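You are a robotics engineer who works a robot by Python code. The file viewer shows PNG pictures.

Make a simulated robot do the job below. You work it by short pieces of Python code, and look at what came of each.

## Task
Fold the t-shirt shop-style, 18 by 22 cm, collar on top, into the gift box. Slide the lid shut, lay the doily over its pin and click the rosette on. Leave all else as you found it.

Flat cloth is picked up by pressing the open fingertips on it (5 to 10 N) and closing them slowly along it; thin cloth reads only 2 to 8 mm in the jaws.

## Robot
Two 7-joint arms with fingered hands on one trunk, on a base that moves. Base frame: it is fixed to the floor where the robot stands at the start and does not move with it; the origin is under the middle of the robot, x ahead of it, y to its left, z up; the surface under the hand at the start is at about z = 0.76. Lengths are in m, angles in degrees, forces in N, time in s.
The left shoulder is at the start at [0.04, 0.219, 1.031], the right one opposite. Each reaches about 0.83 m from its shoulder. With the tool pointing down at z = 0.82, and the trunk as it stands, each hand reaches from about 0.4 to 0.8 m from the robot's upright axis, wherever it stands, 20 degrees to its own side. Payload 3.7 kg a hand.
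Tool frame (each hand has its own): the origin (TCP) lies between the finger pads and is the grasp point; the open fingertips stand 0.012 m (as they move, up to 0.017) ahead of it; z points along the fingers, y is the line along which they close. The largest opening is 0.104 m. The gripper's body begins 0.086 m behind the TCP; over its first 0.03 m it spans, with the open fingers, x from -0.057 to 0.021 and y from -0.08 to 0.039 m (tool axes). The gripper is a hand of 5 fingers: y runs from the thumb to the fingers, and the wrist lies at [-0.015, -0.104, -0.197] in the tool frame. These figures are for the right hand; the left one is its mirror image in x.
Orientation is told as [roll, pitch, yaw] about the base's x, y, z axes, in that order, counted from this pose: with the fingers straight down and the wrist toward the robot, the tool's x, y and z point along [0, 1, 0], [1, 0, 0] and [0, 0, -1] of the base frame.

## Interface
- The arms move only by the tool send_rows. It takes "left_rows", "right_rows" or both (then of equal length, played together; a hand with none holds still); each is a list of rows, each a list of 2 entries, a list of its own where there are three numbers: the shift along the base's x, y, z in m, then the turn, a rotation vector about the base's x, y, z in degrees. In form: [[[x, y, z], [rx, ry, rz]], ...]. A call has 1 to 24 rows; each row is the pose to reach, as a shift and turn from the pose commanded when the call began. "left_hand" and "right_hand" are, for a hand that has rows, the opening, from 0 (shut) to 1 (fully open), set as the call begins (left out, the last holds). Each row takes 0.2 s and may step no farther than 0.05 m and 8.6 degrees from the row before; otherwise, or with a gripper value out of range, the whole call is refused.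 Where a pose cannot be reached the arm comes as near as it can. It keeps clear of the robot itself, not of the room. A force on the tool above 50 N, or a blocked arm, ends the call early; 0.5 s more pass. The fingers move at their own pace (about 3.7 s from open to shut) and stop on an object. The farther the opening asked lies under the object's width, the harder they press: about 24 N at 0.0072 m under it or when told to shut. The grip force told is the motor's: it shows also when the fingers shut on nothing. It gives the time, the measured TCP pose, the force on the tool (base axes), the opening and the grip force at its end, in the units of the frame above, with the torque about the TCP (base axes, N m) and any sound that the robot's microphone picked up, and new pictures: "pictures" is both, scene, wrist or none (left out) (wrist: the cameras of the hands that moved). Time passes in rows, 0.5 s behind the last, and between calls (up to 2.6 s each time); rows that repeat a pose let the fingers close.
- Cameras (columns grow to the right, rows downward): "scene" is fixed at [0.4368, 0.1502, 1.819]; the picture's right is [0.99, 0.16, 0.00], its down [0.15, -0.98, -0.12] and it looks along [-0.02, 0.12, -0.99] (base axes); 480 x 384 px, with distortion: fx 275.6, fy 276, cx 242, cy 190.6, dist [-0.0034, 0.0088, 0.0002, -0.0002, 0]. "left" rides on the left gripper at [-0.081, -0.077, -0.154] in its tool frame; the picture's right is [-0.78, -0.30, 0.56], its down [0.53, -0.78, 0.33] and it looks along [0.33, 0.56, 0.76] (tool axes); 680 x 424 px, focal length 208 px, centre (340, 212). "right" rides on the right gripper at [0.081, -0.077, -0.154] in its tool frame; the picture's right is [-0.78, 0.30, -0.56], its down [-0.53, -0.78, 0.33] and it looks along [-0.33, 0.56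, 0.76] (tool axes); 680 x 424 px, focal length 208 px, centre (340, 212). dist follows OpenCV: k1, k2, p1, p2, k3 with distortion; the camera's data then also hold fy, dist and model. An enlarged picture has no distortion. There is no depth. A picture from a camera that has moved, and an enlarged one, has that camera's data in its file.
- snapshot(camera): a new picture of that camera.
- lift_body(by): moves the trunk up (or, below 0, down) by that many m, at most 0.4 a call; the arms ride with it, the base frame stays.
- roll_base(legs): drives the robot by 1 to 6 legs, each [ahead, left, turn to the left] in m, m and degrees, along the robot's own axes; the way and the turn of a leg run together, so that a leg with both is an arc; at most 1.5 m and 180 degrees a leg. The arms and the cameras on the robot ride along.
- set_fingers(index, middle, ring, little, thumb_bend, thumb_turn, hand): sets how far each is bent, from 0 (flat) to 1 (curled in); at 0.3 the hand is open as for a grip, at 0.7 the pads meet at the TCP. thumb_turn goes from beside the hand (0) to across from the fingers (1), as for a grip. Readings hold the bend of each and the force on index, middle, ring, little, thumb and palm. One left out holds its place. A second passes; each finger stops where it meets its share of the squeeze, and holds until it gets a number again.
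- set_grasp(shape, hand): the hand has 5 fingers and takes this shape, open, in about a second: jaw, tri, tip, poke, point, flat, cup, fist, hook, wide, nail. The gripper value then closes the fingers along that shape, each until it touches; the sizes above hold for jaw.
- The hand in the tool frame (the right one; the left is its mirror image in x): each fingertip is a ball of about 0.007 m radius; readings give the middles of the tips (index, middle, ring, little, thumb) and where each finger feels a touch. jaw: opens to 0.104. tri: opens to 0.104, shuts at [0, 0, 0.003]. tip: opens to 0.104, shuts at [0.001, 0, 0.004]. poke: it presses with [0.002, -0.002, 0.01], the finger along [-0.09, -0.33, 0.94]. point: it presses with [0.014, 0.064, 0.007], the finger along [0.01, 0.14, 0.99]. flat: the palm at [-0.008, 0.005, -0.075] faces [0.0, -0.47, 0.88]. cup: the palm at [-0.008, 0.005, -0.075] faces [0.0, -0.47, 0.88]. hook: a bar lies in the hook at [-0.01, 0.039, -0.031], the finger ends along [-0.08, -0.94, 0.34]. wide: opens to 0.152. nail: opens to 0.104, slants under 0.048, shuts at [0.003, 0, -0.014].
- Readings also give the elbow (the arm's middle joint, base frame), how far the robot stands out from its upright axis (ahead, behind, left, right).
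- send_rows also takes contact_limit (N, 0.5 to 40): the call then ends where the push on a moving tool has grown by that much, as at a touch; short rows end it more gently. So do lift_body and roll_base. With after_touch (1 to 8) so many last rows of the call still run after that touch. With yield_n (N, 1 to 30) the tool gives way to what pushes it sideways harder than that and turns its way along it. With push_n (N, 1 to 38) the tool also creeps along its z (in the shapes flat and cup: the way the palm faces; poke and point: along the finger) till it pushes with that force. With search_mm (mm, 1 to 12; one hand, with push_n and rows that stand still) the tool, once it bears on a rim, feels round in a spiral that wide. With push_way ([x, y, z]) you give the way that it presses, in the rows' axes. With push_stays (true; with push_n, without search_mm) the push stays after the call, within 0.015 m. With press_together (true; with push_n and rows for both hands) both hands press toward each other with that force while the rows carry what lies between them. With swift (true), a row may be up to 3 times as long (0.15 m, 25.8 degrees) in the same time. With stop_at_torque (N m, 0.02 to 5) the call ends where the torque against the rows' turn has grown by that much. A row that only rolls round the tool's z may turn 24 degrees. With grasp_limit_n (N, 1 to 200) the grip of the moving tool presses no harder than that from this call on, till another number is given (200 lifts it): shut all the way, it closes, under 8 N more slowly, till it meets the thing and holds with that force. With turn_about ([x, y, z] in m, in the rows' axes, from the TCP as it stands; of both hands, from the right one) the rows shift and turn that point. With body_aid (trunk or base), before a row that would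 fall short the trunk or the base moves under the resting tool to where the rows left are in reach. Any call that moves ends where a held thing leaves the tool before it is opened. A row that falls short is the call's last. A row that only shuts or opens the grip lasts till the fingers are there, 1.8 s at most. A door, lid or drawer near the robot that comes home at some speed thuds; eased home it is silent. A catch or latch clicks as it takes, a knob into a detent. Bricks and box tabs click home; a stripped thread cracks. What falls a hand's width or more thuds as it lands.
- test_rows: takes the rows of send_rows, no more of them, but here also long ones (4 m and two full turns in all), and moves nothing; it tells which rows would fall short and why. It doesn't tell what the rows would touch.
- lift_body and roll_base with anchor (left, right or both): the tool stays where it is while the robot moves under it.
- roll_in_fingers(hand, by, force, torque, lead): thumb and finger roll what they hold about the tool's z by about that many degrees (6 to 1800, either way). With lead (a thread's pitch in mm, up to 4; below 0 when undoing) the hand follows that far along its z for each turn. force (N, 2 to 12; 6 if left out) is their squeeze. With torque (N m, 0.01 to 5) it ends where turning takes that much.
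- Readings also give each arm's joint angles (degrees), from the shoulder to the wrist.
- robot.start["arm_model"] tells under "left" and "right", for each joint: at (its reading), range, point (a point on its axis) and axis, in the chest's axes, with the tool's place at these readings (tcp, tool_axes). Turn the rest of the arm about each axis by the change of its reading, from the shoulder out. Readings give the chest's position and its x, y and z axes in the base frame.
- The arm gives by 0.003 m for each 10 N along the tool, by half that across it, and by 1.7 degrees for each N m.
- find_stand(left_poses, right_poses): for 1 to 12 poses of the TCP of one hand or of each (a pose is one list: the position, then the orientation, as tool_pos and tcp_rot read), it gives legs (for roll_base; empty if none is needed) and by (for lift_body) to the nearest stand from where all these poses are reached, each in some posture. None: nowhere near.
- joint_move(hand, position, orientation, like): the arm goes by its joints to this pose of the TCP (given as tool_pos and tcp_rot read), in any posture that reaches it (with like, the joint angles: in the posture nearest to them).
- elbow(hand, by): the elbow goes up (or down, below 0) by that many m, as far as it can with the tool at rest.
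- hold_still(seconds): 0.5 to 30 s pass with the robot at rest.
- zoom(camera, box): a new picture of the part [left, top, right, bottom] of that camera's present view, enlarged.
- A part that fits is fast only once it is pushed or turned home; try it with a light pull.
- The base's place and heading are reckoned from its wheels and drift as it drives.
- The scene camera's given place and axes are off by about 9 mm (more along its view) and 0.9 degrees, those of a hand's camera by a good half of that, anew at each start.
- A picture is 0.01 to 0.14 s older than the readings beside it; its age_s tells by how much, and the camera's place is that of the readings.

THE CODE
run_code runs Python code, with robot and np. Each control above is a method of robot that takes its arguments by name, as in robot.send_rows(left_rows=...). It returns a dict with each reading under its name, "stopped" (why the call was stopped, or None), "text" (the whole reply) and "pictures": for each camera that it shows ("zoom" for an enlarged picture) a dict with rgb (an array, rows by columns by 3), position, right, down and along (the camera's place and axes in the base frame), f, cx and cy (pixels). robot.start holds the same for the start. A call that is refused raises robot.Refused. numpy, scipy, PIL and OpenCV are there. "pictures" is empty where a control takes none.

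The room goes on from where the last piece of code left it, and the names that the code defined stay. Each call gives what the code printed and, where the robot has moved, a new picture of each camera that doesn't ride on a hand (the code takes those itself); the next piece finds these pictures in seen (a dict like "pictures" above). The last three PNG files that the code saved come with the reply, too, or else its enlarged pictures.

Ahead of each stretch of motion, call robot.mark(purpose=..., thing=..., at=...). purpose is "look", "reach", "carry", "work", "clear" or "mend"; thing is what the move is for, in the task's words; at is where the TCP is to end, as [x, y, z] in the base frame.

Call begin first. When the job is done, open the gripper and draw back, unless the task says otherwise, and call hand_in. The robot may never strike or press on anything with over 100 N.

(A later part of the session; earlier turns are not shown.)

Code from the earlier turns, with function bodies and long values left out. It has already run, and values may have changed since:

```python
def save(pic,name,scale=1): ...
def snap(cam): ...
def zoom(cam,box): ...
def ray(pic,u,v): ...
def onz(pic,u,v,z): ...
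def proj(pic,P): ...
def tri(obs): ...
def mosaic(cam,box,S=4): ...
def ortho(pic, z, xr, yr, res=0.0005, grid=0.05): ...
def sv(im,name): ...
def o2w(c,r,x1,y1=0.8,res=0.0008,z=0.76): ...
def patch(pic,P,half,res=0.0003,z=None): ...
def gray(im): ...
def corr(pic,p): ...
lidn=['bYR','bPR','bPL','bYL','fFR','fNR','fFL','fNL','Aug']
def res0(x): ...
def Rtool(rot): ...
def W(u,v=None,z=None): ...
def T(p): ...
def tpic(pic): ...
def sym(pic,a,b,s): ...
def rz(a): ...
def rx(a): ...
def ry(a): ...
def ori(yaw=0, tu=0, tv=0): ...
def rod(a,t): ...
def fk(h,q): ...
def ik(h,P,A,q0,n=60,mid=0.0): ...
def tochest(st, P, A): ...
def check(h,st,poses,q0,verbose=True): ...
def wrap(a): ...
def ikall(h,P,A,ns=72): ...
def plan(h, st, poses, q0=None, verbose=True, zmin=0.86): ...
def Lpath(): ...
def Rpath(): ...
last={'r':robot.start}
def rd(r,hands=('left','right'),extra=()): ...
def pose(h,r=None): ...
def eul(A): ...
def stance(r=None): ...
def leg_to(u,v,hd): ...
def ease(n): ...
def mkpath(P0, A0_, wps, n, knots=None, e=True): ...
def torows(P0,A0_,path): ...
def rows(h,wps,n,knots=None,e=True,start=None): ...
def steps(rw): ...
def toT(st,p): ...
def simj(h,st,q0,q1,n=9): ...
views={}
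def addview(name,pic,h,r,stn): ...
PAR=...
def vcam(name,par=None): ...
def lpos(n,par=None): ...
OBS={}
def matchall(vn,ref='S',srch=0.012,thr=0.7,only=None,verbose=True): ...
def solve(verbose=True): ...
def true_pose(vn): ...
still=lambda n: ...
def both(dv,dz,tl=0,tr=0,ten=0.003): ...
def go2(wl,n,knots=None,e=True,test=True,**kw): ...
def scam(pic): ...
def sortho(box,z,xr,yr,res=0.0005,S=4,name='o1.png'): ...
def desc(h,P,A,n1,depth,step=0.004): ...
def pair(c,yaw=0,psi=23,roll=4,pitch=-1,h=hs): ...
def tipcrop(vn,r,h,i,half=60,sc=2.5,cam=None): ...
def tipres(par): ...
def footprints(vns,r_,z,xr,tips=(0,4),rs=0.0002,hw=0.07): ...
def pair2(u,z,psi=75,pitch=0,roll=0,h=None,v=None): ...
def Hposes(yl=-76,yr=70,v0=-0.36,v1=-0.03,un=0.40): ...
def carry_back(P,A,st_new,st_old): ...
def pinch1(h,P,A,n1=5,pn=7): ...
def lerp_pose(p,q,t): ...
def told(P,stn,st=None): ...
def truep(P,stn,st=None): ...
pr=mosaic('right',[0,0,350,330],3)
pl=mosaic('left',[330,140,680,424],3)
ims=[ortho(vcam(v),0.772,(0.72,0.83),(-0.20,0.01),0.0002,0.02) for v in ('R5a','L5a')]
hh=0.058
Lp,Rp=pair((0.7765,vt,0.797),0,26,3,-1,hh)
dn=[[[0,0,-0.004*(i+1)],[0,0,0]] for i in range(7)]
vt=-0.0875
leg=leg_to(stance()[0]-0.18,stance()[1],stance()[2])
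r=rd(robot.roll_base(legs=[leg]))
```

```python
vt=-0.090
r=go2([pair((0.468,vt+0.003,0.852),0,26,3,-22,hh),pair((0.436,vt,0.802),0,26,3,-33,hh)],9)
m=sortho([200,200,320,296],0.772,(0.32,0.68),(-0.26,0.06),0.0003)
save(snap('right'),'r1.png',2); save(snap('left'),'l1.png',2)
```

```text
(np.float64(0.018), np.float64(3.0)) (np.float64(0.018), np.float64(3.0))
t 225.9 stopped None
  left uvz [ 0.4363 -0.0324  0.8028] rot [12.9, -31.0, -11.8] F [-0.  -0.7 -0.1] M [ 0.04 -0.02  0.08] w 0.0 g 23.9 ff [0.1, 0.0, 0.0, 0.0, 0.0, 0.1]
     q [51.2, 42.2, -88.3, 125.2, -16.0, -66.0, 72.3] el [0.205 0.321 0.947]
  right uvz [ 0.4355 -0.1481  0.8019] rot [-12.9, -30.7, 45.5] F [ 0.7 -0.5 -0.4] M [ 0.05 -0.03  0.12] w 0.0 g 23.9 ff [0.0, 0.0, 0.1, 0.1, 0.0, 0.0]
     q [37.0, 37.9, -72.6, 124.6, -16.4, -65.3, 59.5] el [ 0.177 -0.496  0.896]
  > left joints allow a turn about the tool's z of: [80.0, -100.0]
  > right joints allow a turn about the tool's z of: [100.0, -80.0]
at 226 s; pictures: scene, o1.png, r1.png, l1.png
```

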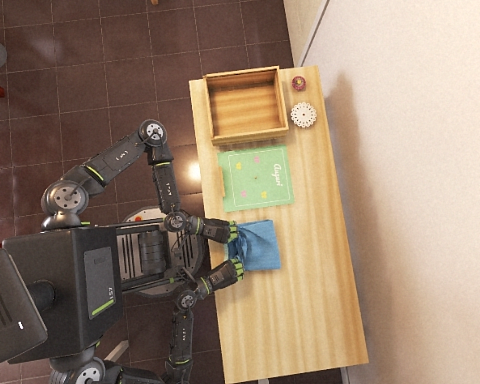

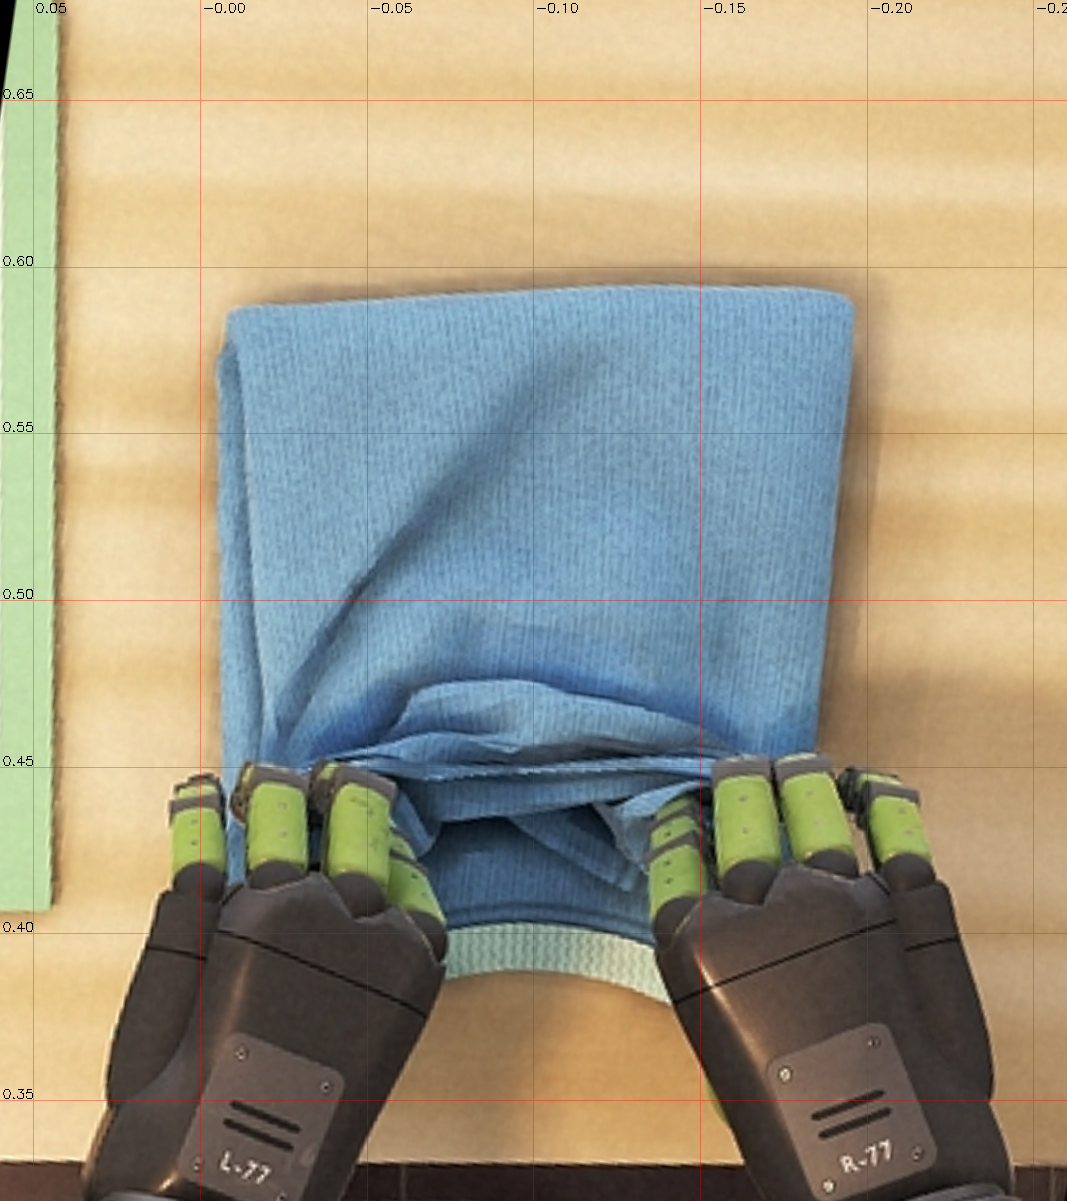

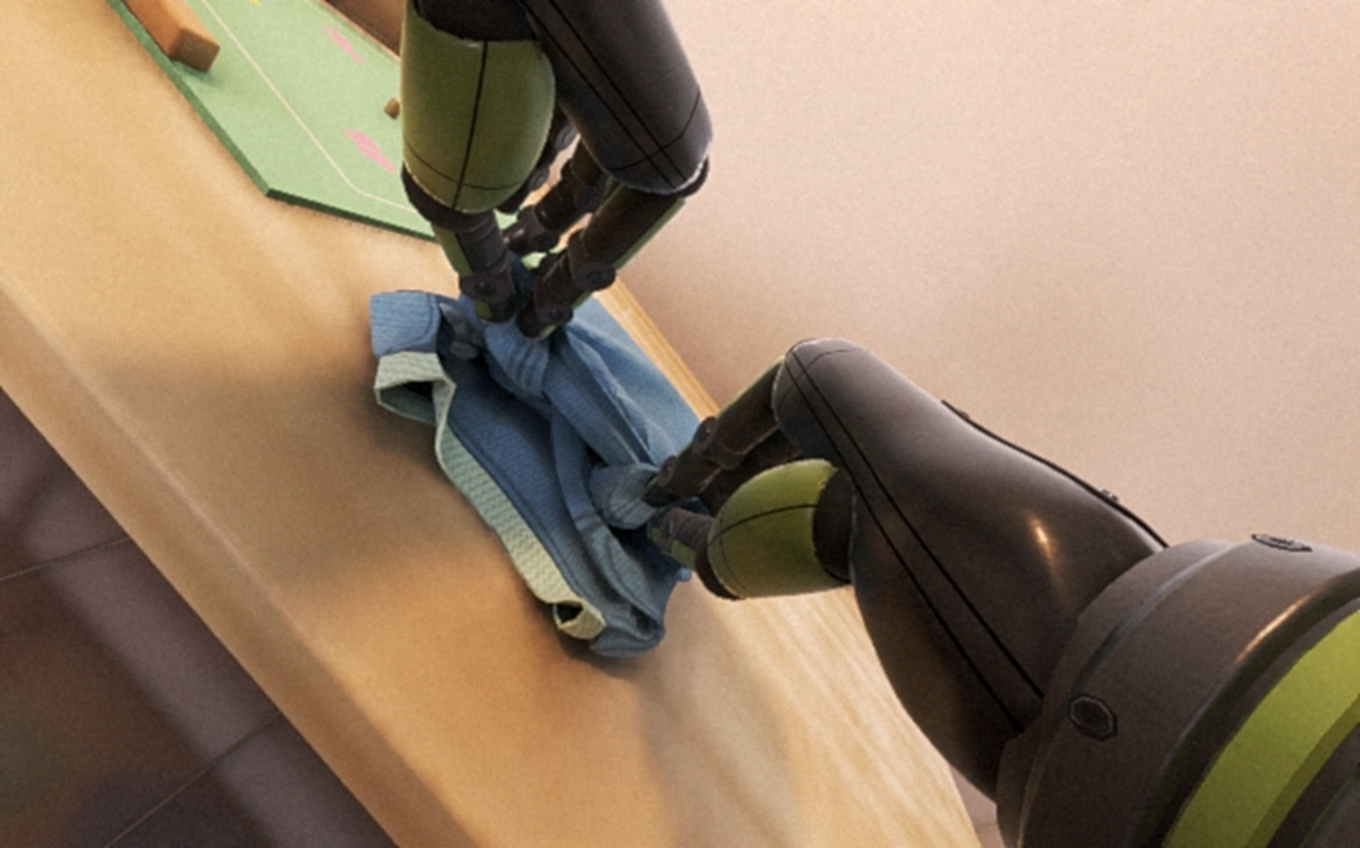

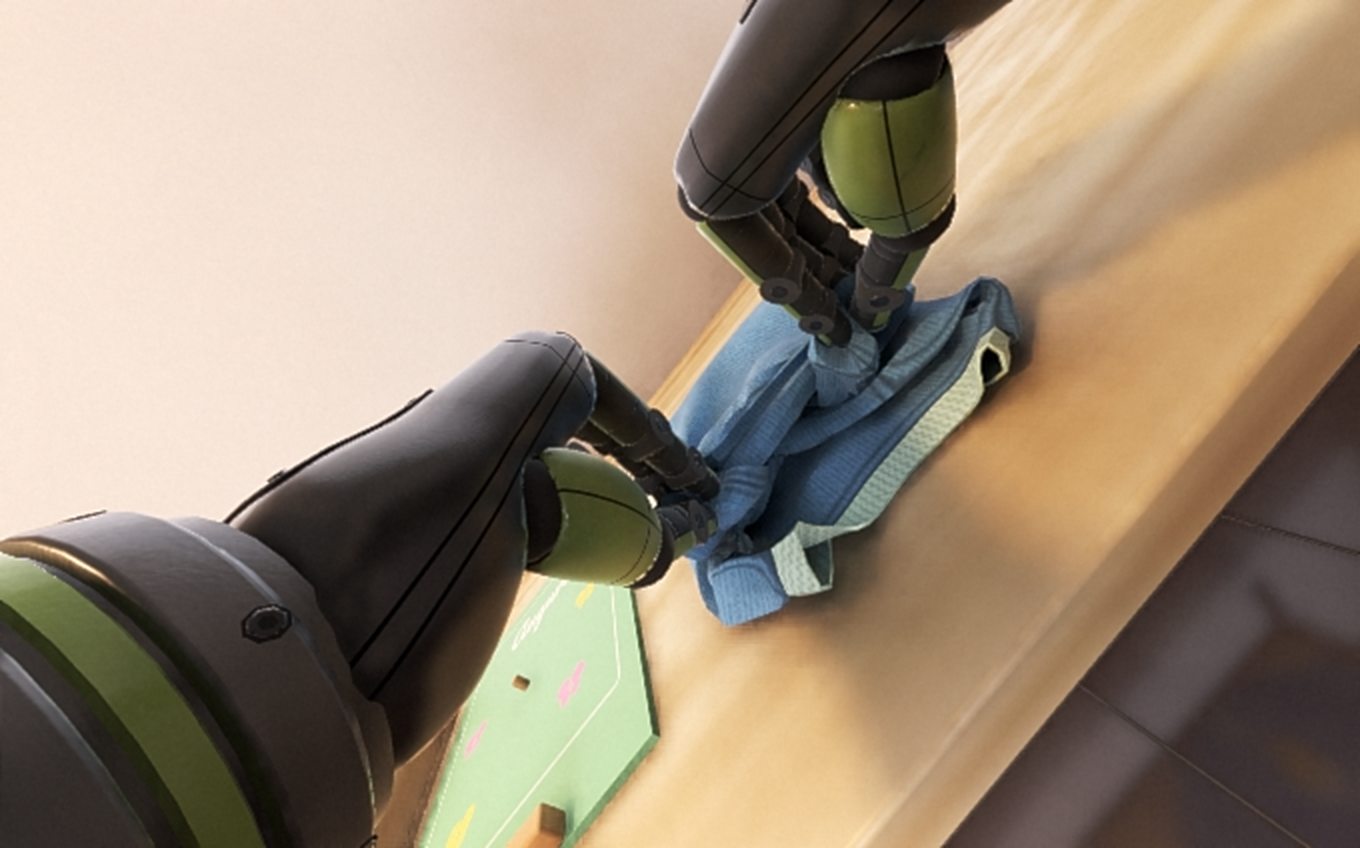

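```python
r=go2([pair((0.452,vt,0.812),0,26,3,-42,hh),pair((0.457,vt+0.001,0.800),0,26,3,-48,hh)],5)
m=sortho([200,200,320,296],0.775,(0.32,0.68),(-0.26,0.06),0.0003)
save(snap('right'),'r1.png',2)
```

```text
(np.float64(0.007), np.float64(3.7)) (np.float64(0.008), np.float64(3.7))
t 227.4 stopped None
  left uvz [ 0.4567 -0.0308  0.7988] rot [22.4, -43.4, -16.8] F [-0.2 -0.8  0.1] M [ 0.03 -0.01  0.11] w 0.0 g 23.7 ff [0.1, 0.0, 0.0, 0.0, 0.0, 0.1]
     q [44.4, 40.5, -89.1, 118.1, -40.6, -63.9, 79.5] el [0.189 0.314 0.921]
  right uvz [ 0.4569 -0.1465  0.8003] rot [-22.9, -43.5, 51.2] F [ 0.7 -0.8 -0.4] M [ 0.05 -0.07  0.18] w 0.0 g 24.3 ff [0.0, 0.1, 0.0, 0.0, 0.1, 0.0]
     q [31.7, 36.3, -74.4, 117.4, -41.7, -58.7, 68.6] el [ 0.159 -0.489  0.878]
  > left joints allow a turn about the tool's z of: [100.0, -130.0]
  > right joints allow a turn about the tool's z of: [100.0, -110.0]
at 227 s; pictures: scene, o1.png, r1.png
```

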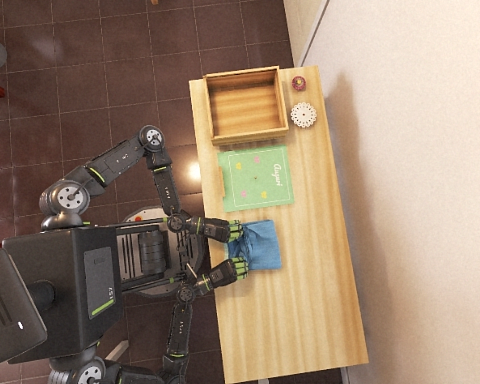

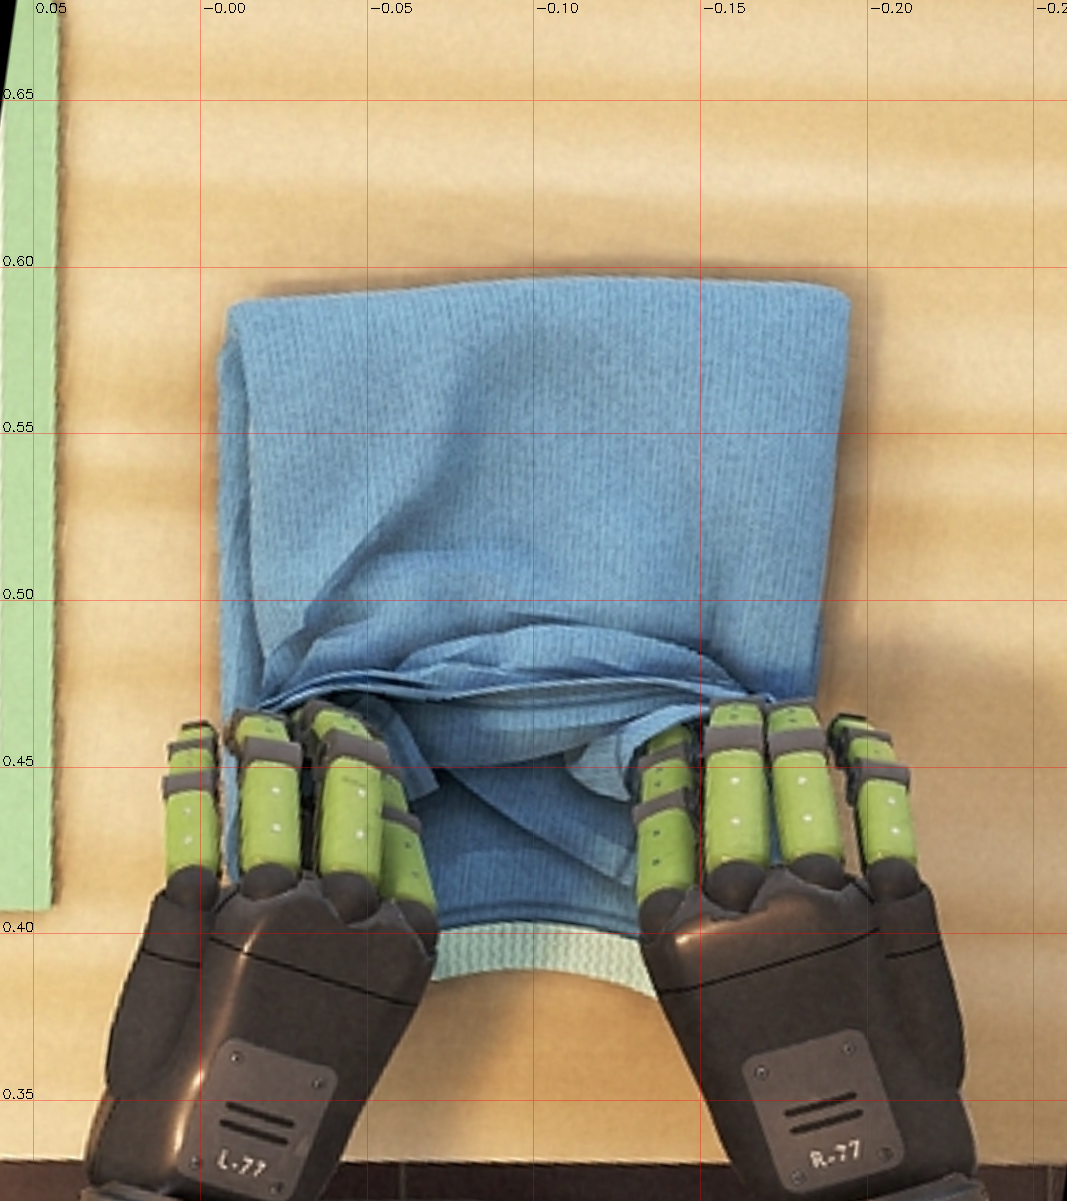

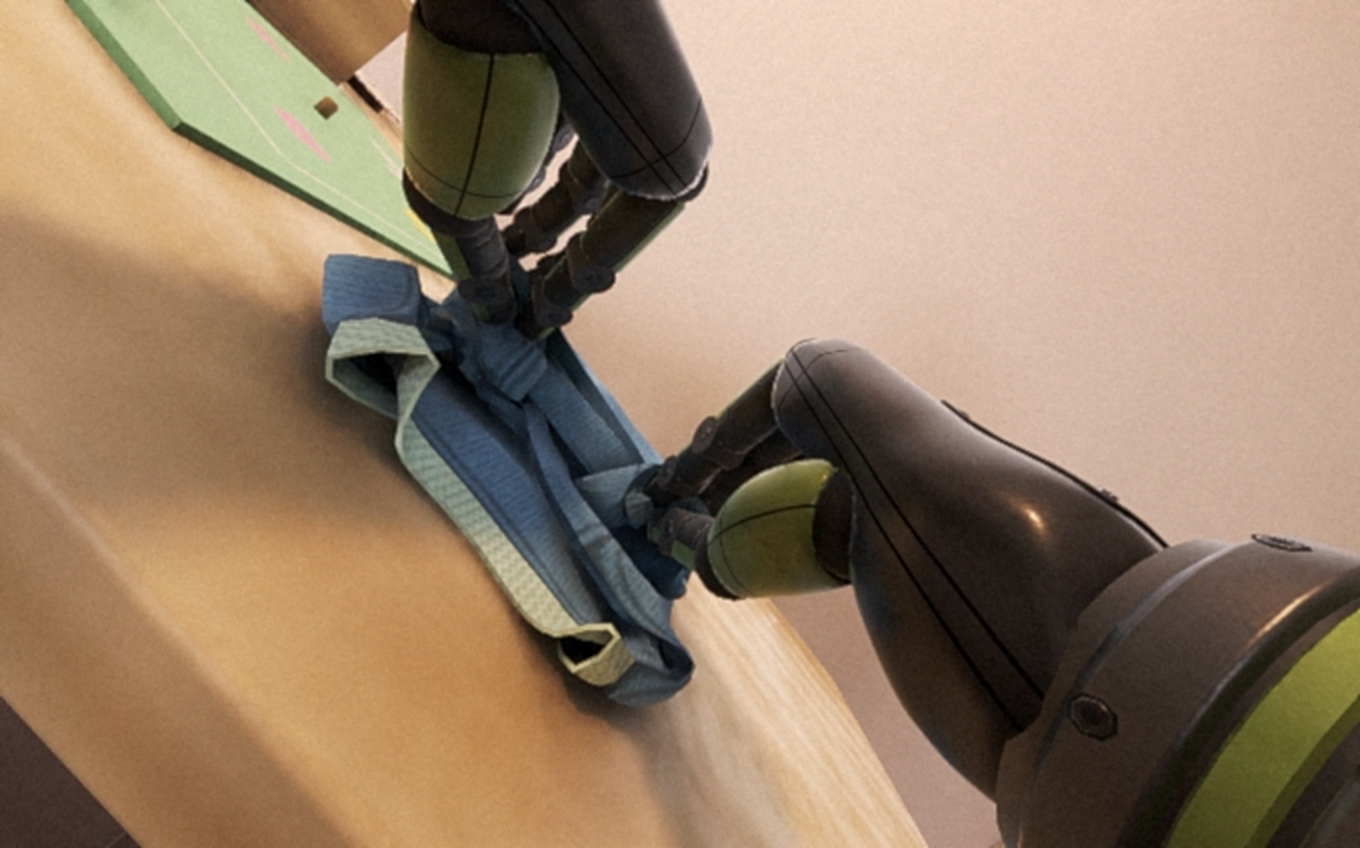

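```python
PL,AL=pose('left'); PR,AR=pose('right')
robot.mark(purpose='clear',thing='t-shirt',at=list(W(0.39,-0.094,0.87)))
Lh,Rh=pair((0.385,vt,0.875),0,32,3,-15,0.068)
lw=[(PL-0.04*AL[:,2]+[-0.005,0,0],AL),Lh]; rw=[(PR-0.04*AR[:,2]+[-0.005,0,0],AR),Rh]
lr=still(3)+rows('left',lw,11); rr=still(3)+rows('right',rw,11); print(steps(lr),steps(rr))
t=robot.test_rows(left_rows=lr,right_rows=rr)['text']; print(t[:100])
if 'every row is in reach' in t:
    r=rd(robot.send_rows(left_rows=lr,right_rows=rr,left_hand=0.42,right_hand=0.42))
    m=sortho([200,200,320,296],0.775,(0.32,0.68),(-0.26,0.06),0.0003)
    save(snap('right'),'r1.png',2); save(snap('left'),'l1.png',2)
```

```text
(np.float64(0.018), np.float64(5.8)) (np.float64(0.018), np.float64(5.8))
every row is in reach
left fingertips at the last pose, as now bent (base frame): [[0.379, 0.084, 0.
t 231.8 stopped None
  left uvz [ 0.385  -0.0222  0.876 ] rot [5.6, -14.4, -15.3] F [-0.2 -0.4  0. ] M [ 0.05 -0.01  0.05] w 0.0428 g 0.1 ff [0.0, 0.1, 0.0, 0.0, 0.1, 0.1]
     q [65.0, 47.5, -77.9, 137.7, 27.9, -72.5, 57.7] el [0.22  0.344 1.009]
  right uvz [ 0.3854 -0.1581  0.8749] rot [-5.4, -14.5, 49.0] F [ 0.3 -0.4 -0.4] M [ 0.06 -0.02  0.06] w 0.0439 g 0.1 ff [0.1, 0.0, 0.0, 0.0, 0.0, 0.0]
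     q [50.0, 41.0, -62.4, 137.1, 25.5, -80.2, 47.9] el [ 0.213 -0.51   0.948]
  > left joints allow a turn about the tool's z of: [240.0, -50.0]
  > right joints allow a turn about the tool's z of: [40.0, -240.0]
at 232 s; pictures: scene, o1.png, r1.png, l1.png
```

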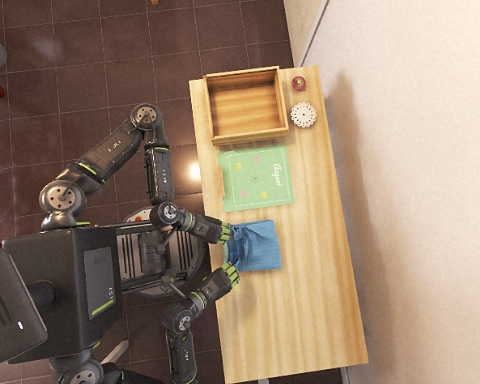

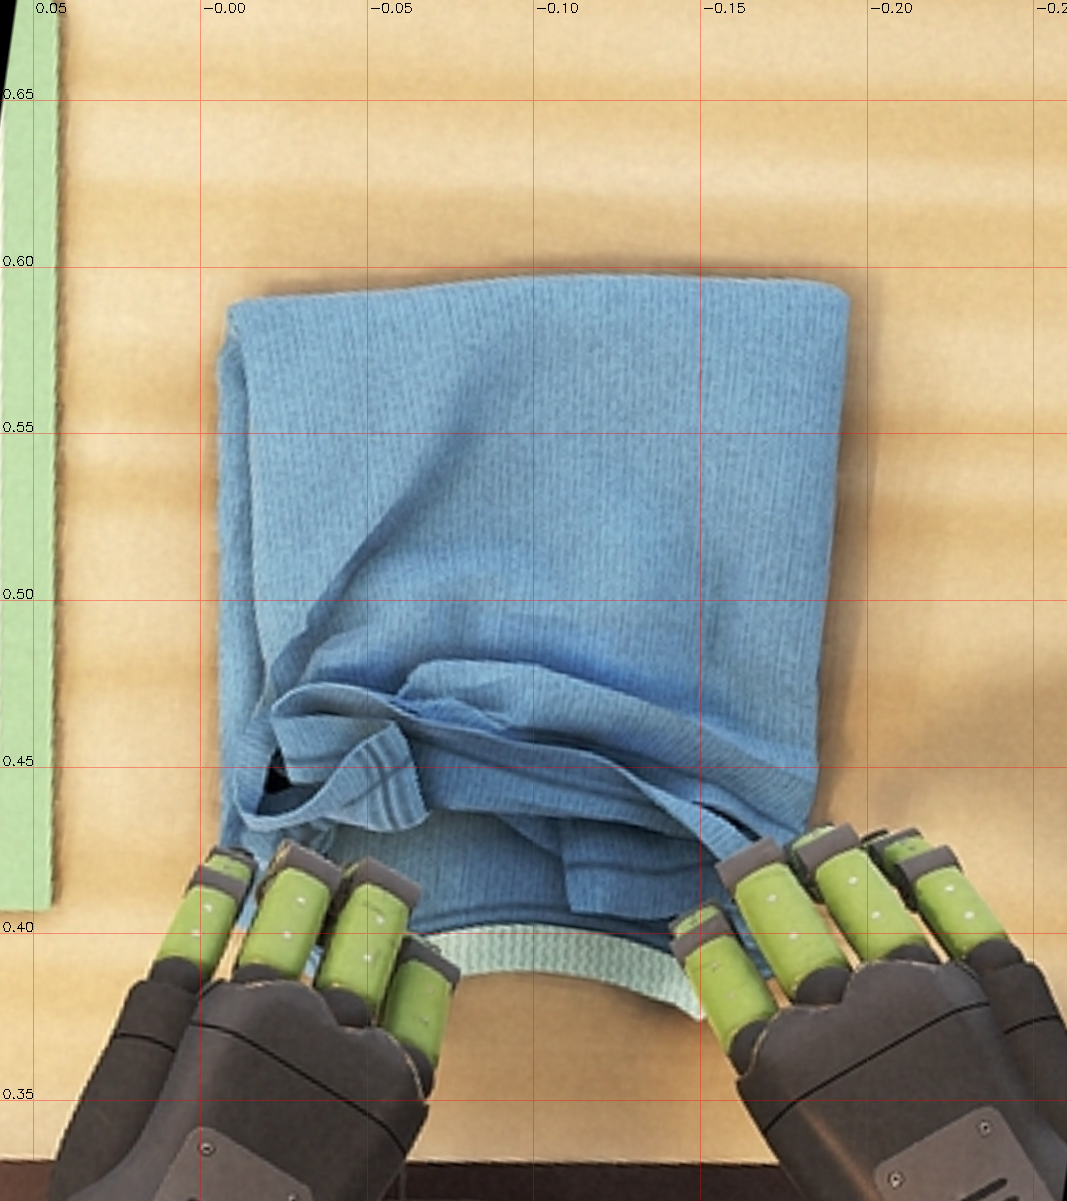

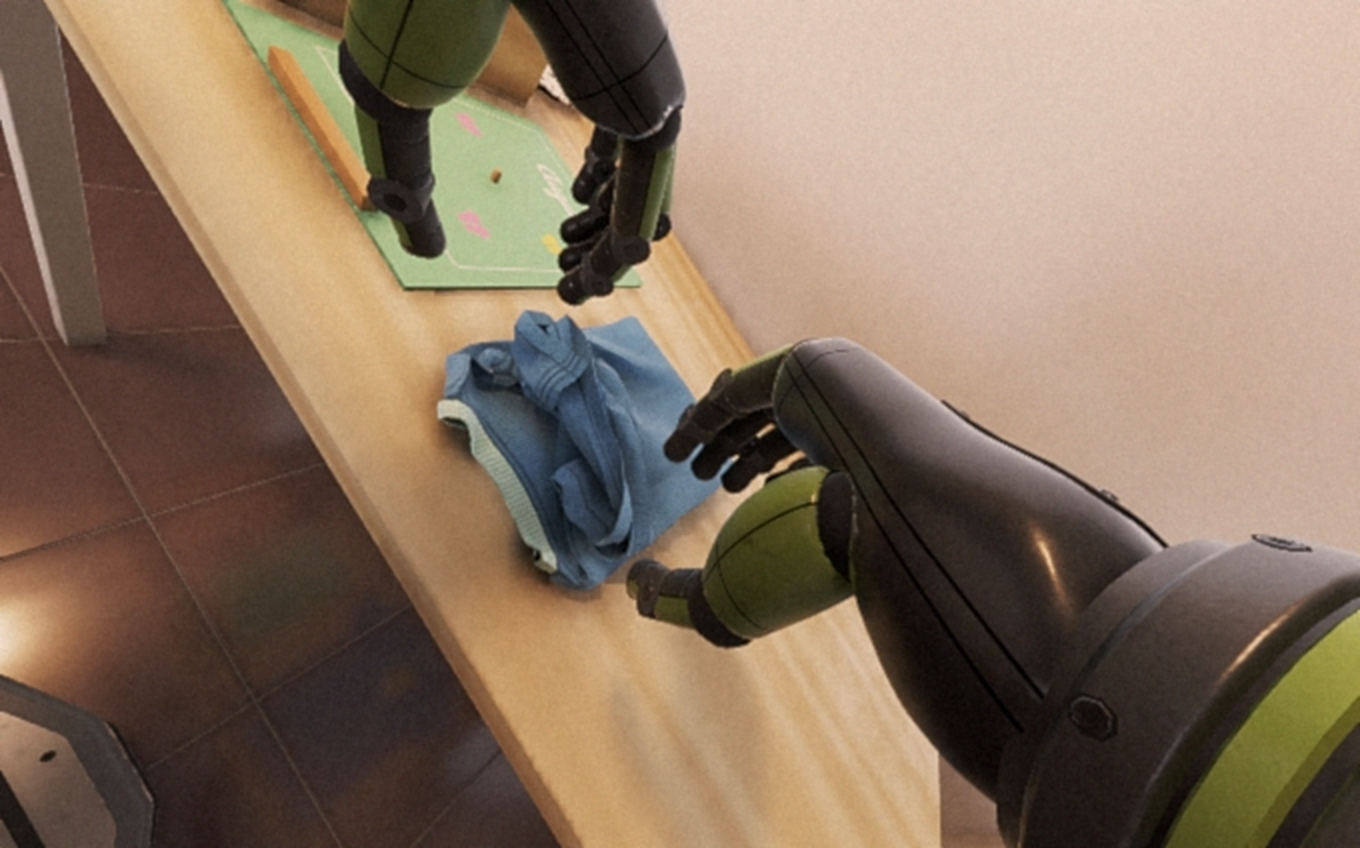

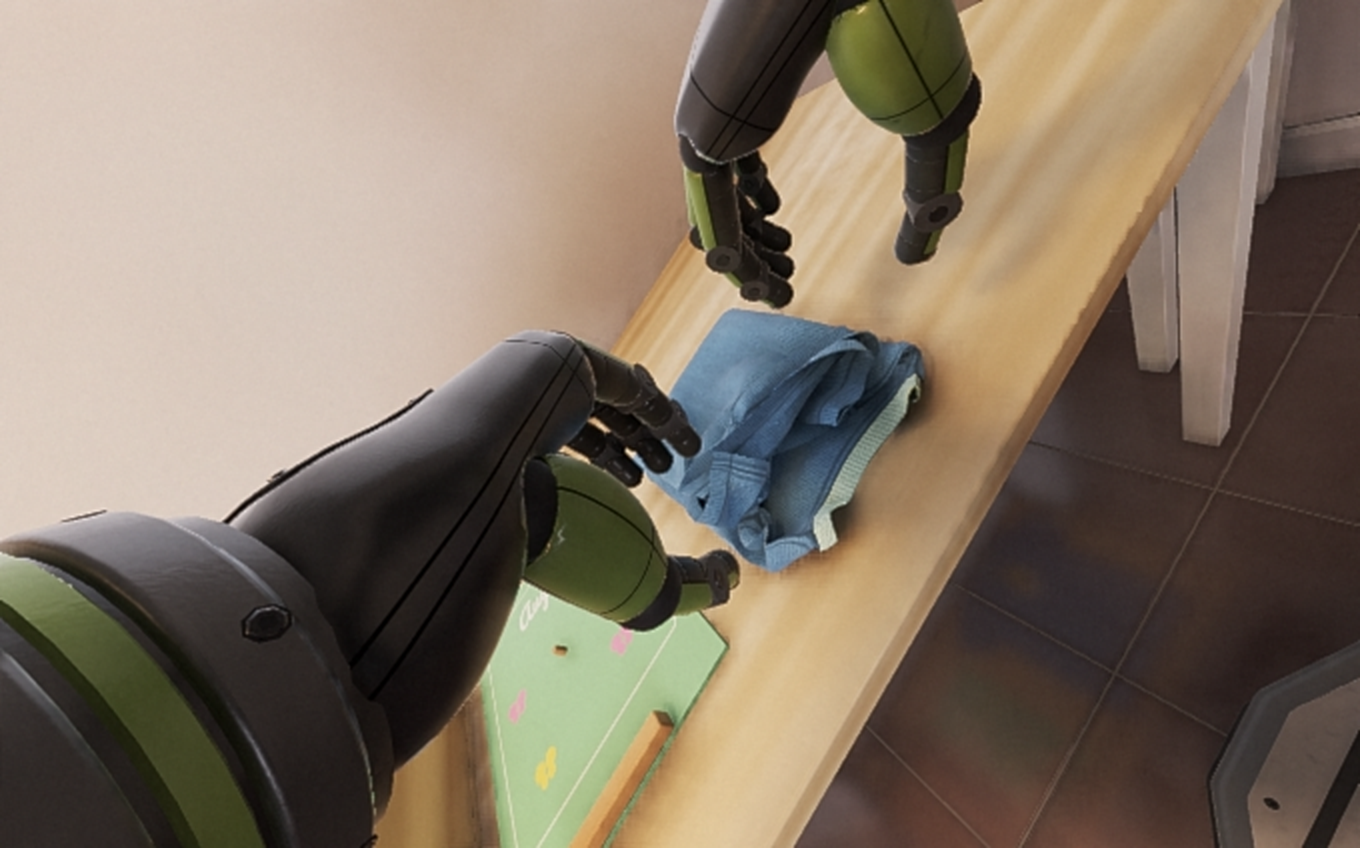

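```python
r=last['r']
pr=mosaic('right',[110,20,370,310],5); addview('R6a',pr,'right',r,6)
pl=mosaic('left',[220,140,480,420],5); addview('L6a',pl,'left',r,6)
PAR['d6']=PAR['d5'].copy()
matchall('R6a',only=lidn,srch=0.02); matchall('L6a',only=lidn,srch=0.02); solve(False); print(PAR['d6'],PAR['e_R6a'],PAR.get('e_L6a'))
save(mosaic('right',[210,145,323,300],6),'r2.png',1.5)
save(mosaic('left',[320,148,470,290],6),'l2.png',1)
```

```text
R6a [('bPR', 0.9, [-0.8, -5.2]), ('bPL', 0.88, [-3.0, -6.8]), ('fNR', 0.87, [20.0, -5.2]), ('fFL', 0.76, [-5.0, -7.2])]
L6a [('bPL', 0.97, [3.8, 4.2]), ('bYL', 0.95, [4.0, 3.8]), ('fNR', 0.79, [-20.0, 2.8])]
[ 0.0058 -0.0011 -0.0021] [-0.008   0.0028 -0.0002  0.0038 -0.0014 -0.008 ] [ 0.0195 -0.003   0.003  -0.0315  0.0028  0.064 ]
at 232 s; pictures: r2.png, l2.png
```

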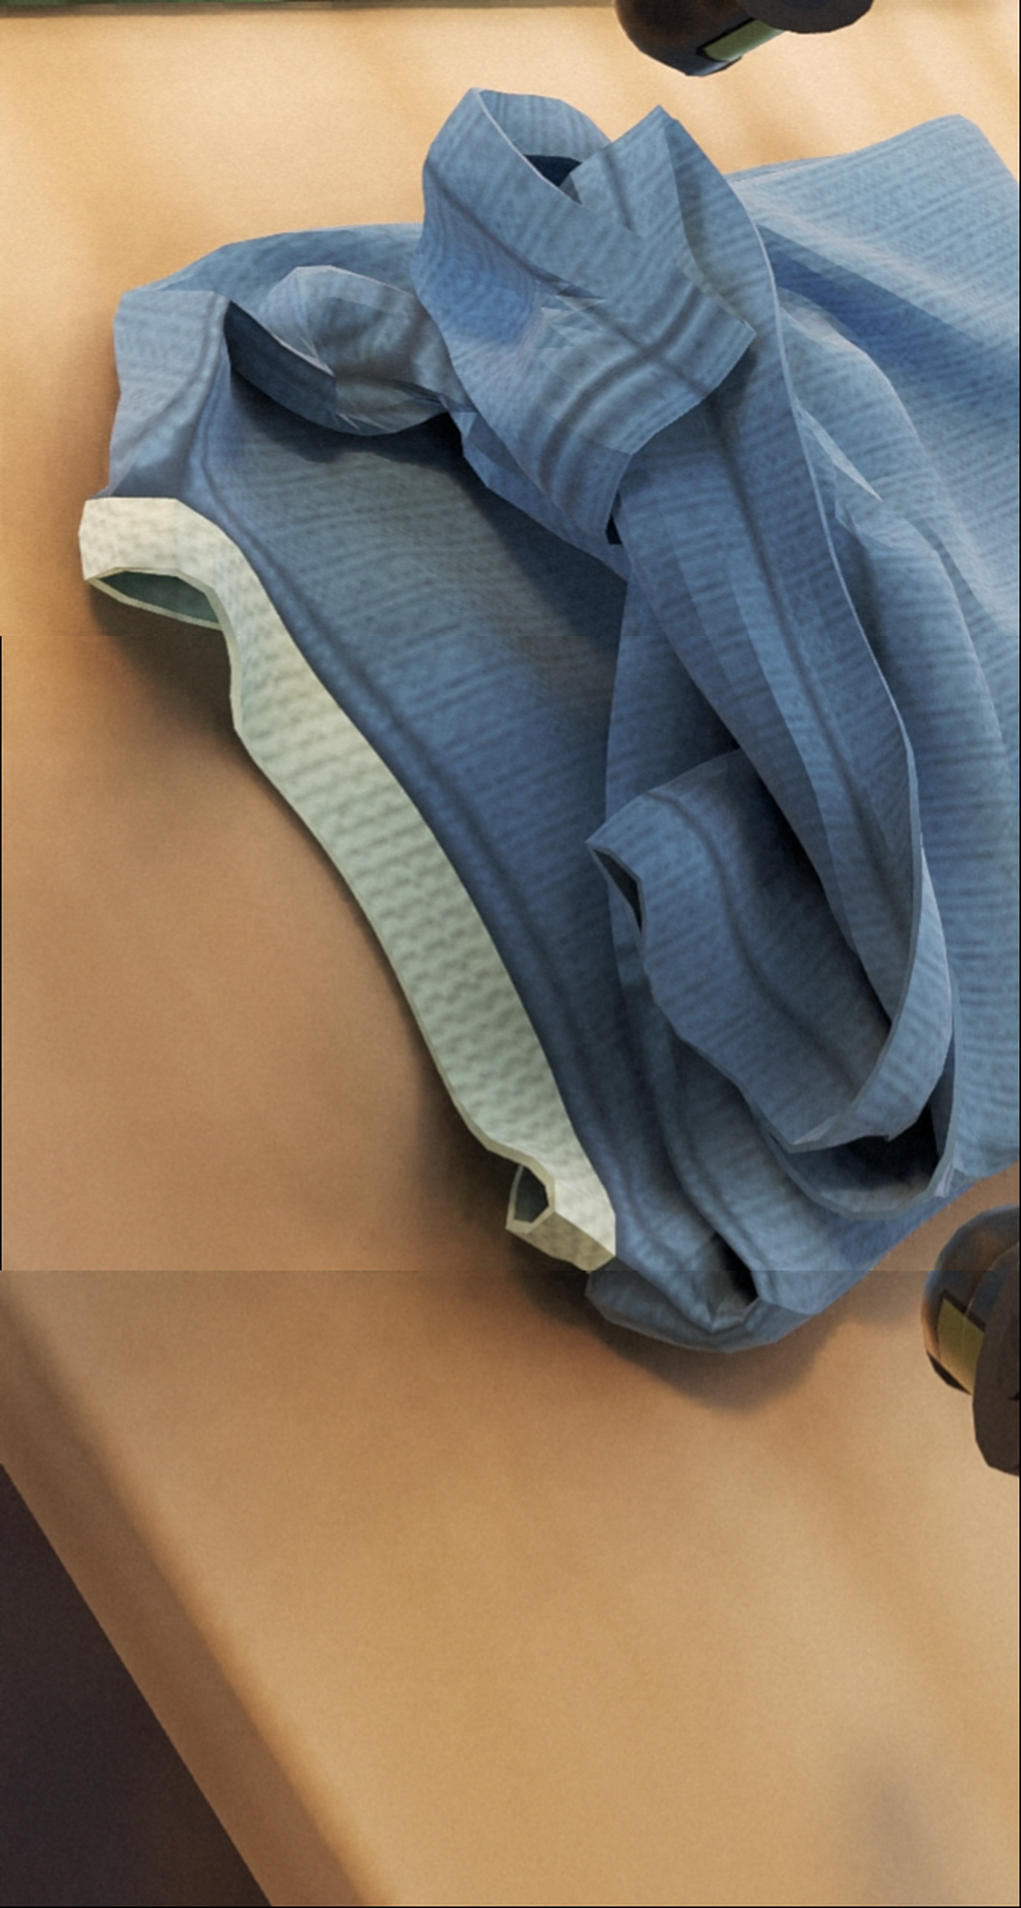

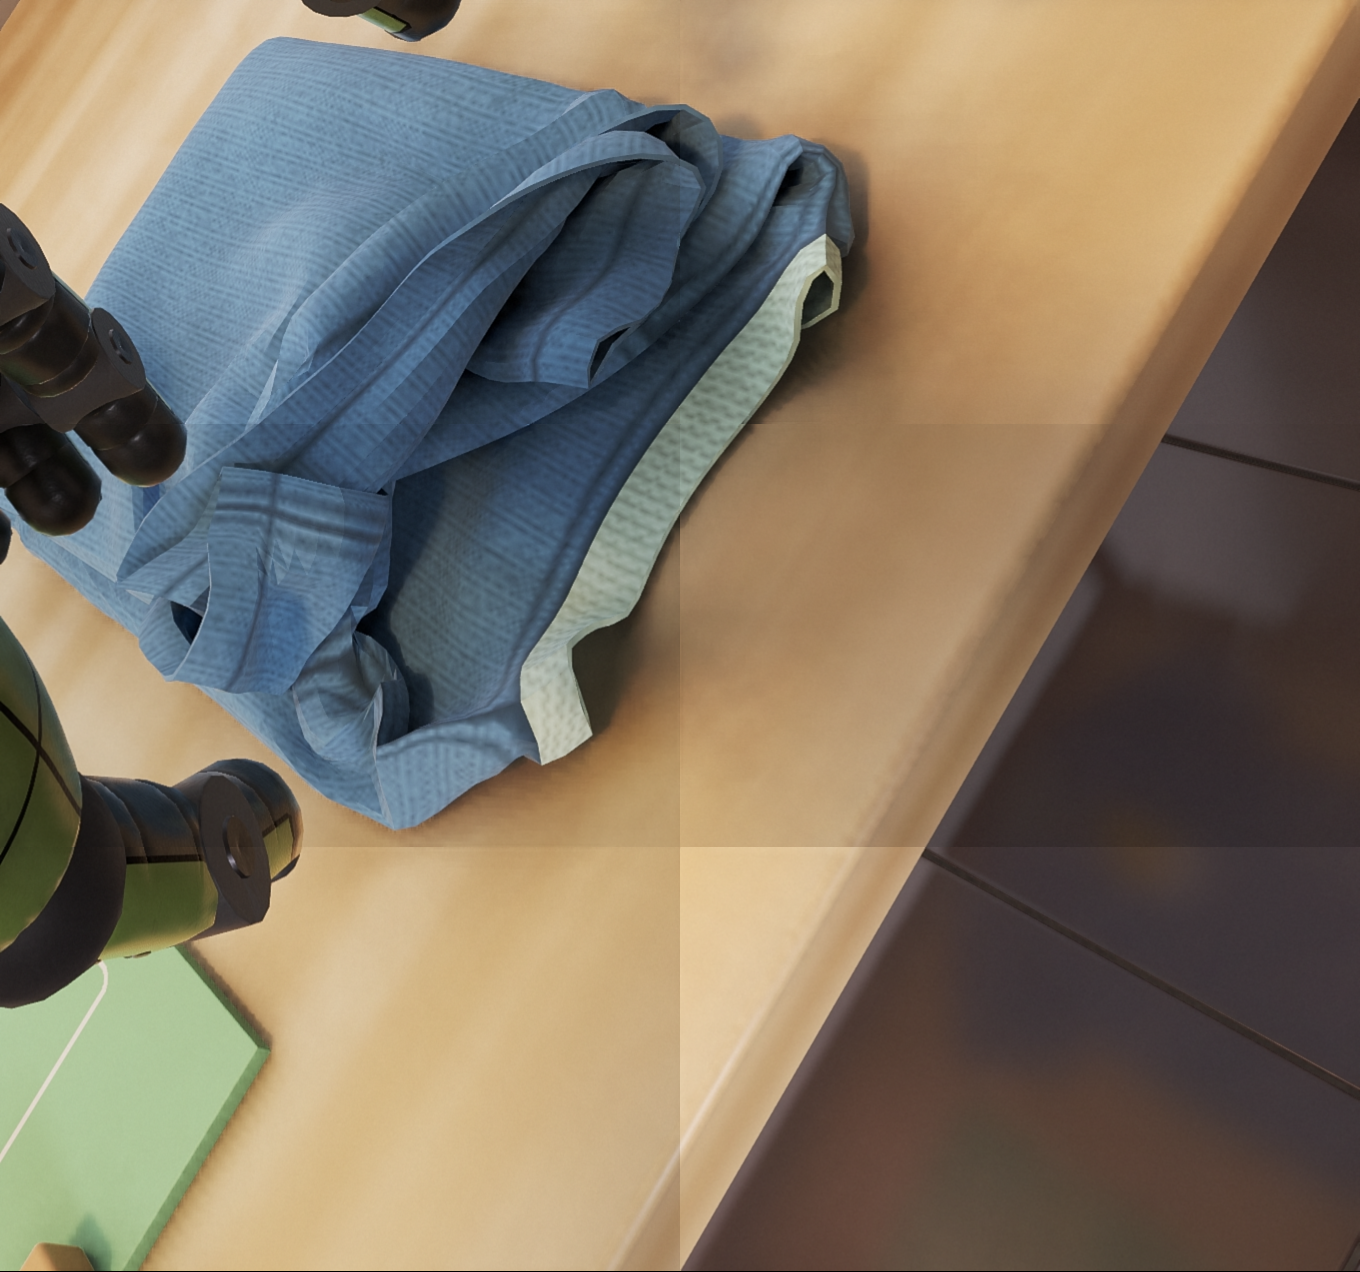

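```python
OBS.pop(('R6a','fNR'),None); OBS.pop(('L6a','fNR'),None); OBS.pop(('R6a','fFL'),None)
solve(False); print(PAR['d6'],PAR['e_R6a'],PAR.get('e_L6a'))
def addv(name,h,box,S,stn,eid):
    pic=mosaic(h,box,S); addview(name,pic,h,last['r'],stn); views[name]['eid']=eid; return pic
mr=mosaic('right',[210,145,323,300],6); ml=mosaic('left',[320,148,470,290],6)
def vc_(pic,like):
    V=dict(views[like]); V['pic']=tpic(pic); V['eid']=like; return vcam(V)
cr=vc_(mr,'R6a'); cl=vc_(ml,'L6a')
def tri2(c1,p1,c2,p2):
    o1,d1=ray(c1,*p1); o2,d2=ray(c2,*p2); M=np.array([d1,-d2]).T; t=np.linalg.lstsq(M,o2-o1,rcond=None)[0]
    A_=o1+t[0]*d1; B_=o2+t[1]*d2; return (A_+B_)/2,np.linalg.norm(A_-B_)
for n,p,q in [('Lflap outer top',(472,88),(175,680)),('Lflap seam top',(750,330),(222,467)),('Lflap seam bottom',(612,520),(390,492)),('Rflap tip',(588,845),(590,388)),
              ('L shoulder top',(228,297),(378,747)),('L shoulder out',(122,297),(395,828)),('L collar',(82,505),(543,763)),('R collar',(613,1255),(826,235)),('R hem corner',(795,1148),(700,170)),('L hem pk',(660,108),(120,578))]:
    P,e=tri2(cr,np.array(p)/1.5,cl,q); print(n,np.round(P,4),round(e,4))
```

```text
[-0.0033  0.0014 -0.0108] [ 0.0002  0.0016  0.002   0.0021 -0.0007 -0.0001] [-0.0005 -0.0015 -0.0011 -0.0012 -0.0001 -0.0008]
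Lflap outer top [ 0.4406 -0.0092  0.811 ] 0.0012
Lflap seam top [ 0.4681 -0.0542  0.8071] 0.0005
Lflap seam bottom [ 0.4419 -0.0693  0.7841] 0.0028
Rflap tip [ 0.416  -0.1105  0.7735] 0.0002
L shoulder top [ 0.4069 -0.021   0.784 ] 0.0001
L shoulder out [ 0.4073 -0.0073  0.7641] 0.0011
L collar [ 0.3864 -0.0361  0.7625] 0.0016
R collar [ 0.3906 -0.1599  0.7654] 0.0007
R hem corner [ 0.4136 -0.1623  0.7807] 0.0019
L hem pk [ 0.4655 -0.0201  0.8182] 0.001
at 232 s; pictures: 639_zoom.png, 640_zoom.png, 641_zoom.png
```

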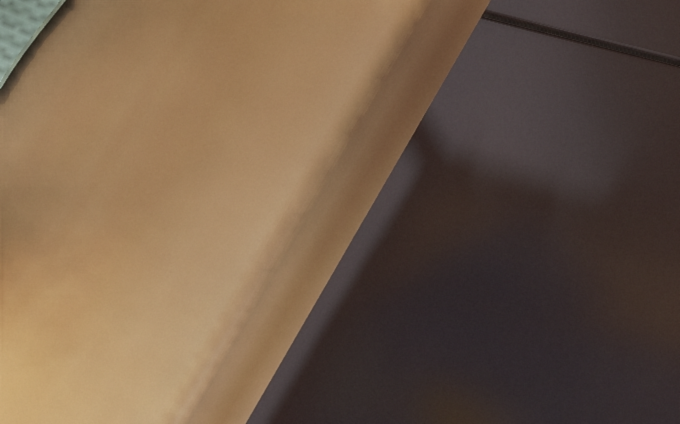

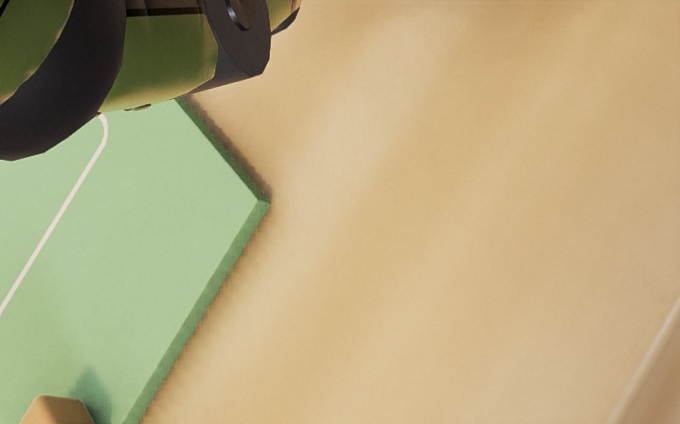

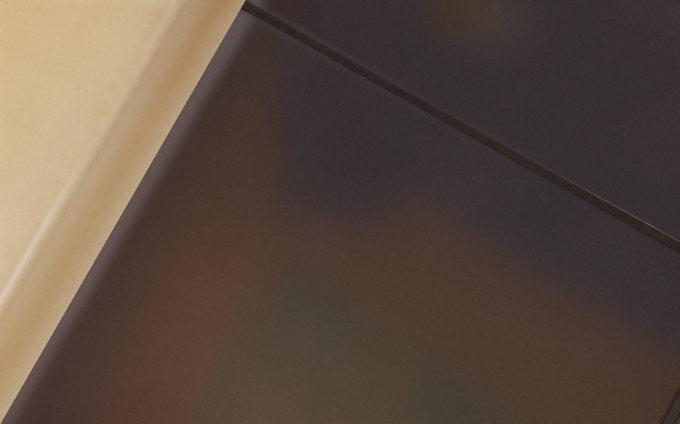

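```python
def tL(P): return told(np.array(P)-PAR['e_L6a'][:3]*[1,1,0],6)
def tR(P): return told(np.array(P)-PAR['e_R6a'][:3]*[1,1,0],6)
th=np.array([0,-0.032,0.003])
def bythumb(Pth,A): return (tL(np.array(Pth)-A@th),A)
AL1=ori(-31,-15,3); AL2=ori(-31,-8,2); AR2=ori(31,-8,-2)
lw=[bythumb((0.45,-0.026,0.85),AL1),bythumb((0.497,-0.032,0.82),AL1),bythumb((0.46,-0.032,0.803),AL1),bythumb((0.425,-0.030,0.793),AL1),bythumb((0.40,-0.025,0.792),ori(-31,-12,2.5)),bythumb((0.384,-0.018,0.787),AL2)]
rw=[(tR((0.40,-0.166,0.86)),ori(32,-12,-3)),(tR((0.403,-0.166,0.82)),ori(32,-9,-3)),(tR((0.404,-0.157,0.794)),AR2)]
lr=rows('left',lw,24,knots=[0,0.22,0.42,0.58,0.74,0.87,1]); rr=rows('right',rw,24); print(steps(lr),steps(rr),lw[-1][0])
t=robot.test_rows(left_rows=lr,right_rows=rr)['text']; print(t[:300])
if 'every row is in reach' in t:
    robot.mark(purpose='work',thing='t-shirt',at=list(W(0.41,-0.033,0.79)))
    r=rd(robot.send_rows(left_rows=lr,right_rows=rr,left_hand=0.48,right_hand=0.48))
    m=sortho([200,200,320,296],0.775,(0.32,0.68),(-0.26,0.06),0.0003)
    save(mosaic('right',[190,100,400,330],4),'r2.png',1); save(mosaic('left',[290,110,490,330],4),'l2.png',1)
```

```text
(np.float64(0.017), np.float64(1.3)) (np.float64(0.005), np.float64(0.5)) [ 0.4138 -0.0294  0.7944]
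every row is in reach
left fingertips at the last pose, as now bent (base frame): [[0.431, 0.08, 0.794], [0.435, 0.097, 0.794], [0.439, 0.113, 0.799], [0.443, 0.127, 0.812], [0.376, 0.1, 0.786]]
right fingertips at the last pose, as now bent (base frame): [[0.45, -0.004, 0.794], [0.463, -0.016, 0.79
t 236.9 stopped None
  left uvz [ 0.414  -0.0291  0.7943] rot [2.4, -7.7, -14.0] F [-0.2 -0.4  0.1] M [ 0.05 -0.03  0.05] w 0.0478 g 0.0 ff [0.1, 0.0, 0.1, 0.0, 0.0, 0.1]
     q [59.3, 43.2, -81.3, 122.8, 27.9, -63.4, 54.2] el [0.223 0.325 0.98 ]
  right uvz [ 0.4075 -0.1556  0.7944] rot [-2.5, -7.9, 48.2] F [ 0.2 -0.3 -0.2] M [0.02 0.01 0.04] w 0.049 g 0.0 ff [0.1, 0.0, 0.0, 0.0, 0.0, 0.0]
     q [44.4, 39.0, -65.2, 124.0, 25.2, -70.6, 44.0] el [ 0.202 -0.502  0.924]
  > left joints allow a turn about the tool's z of: [220.0, -60.0]
  > right joints allow a turn about the tool's z of: [60.0, -220.0]
at 237 s; pictures: scene, o1.png, r2.png, l2.png
```

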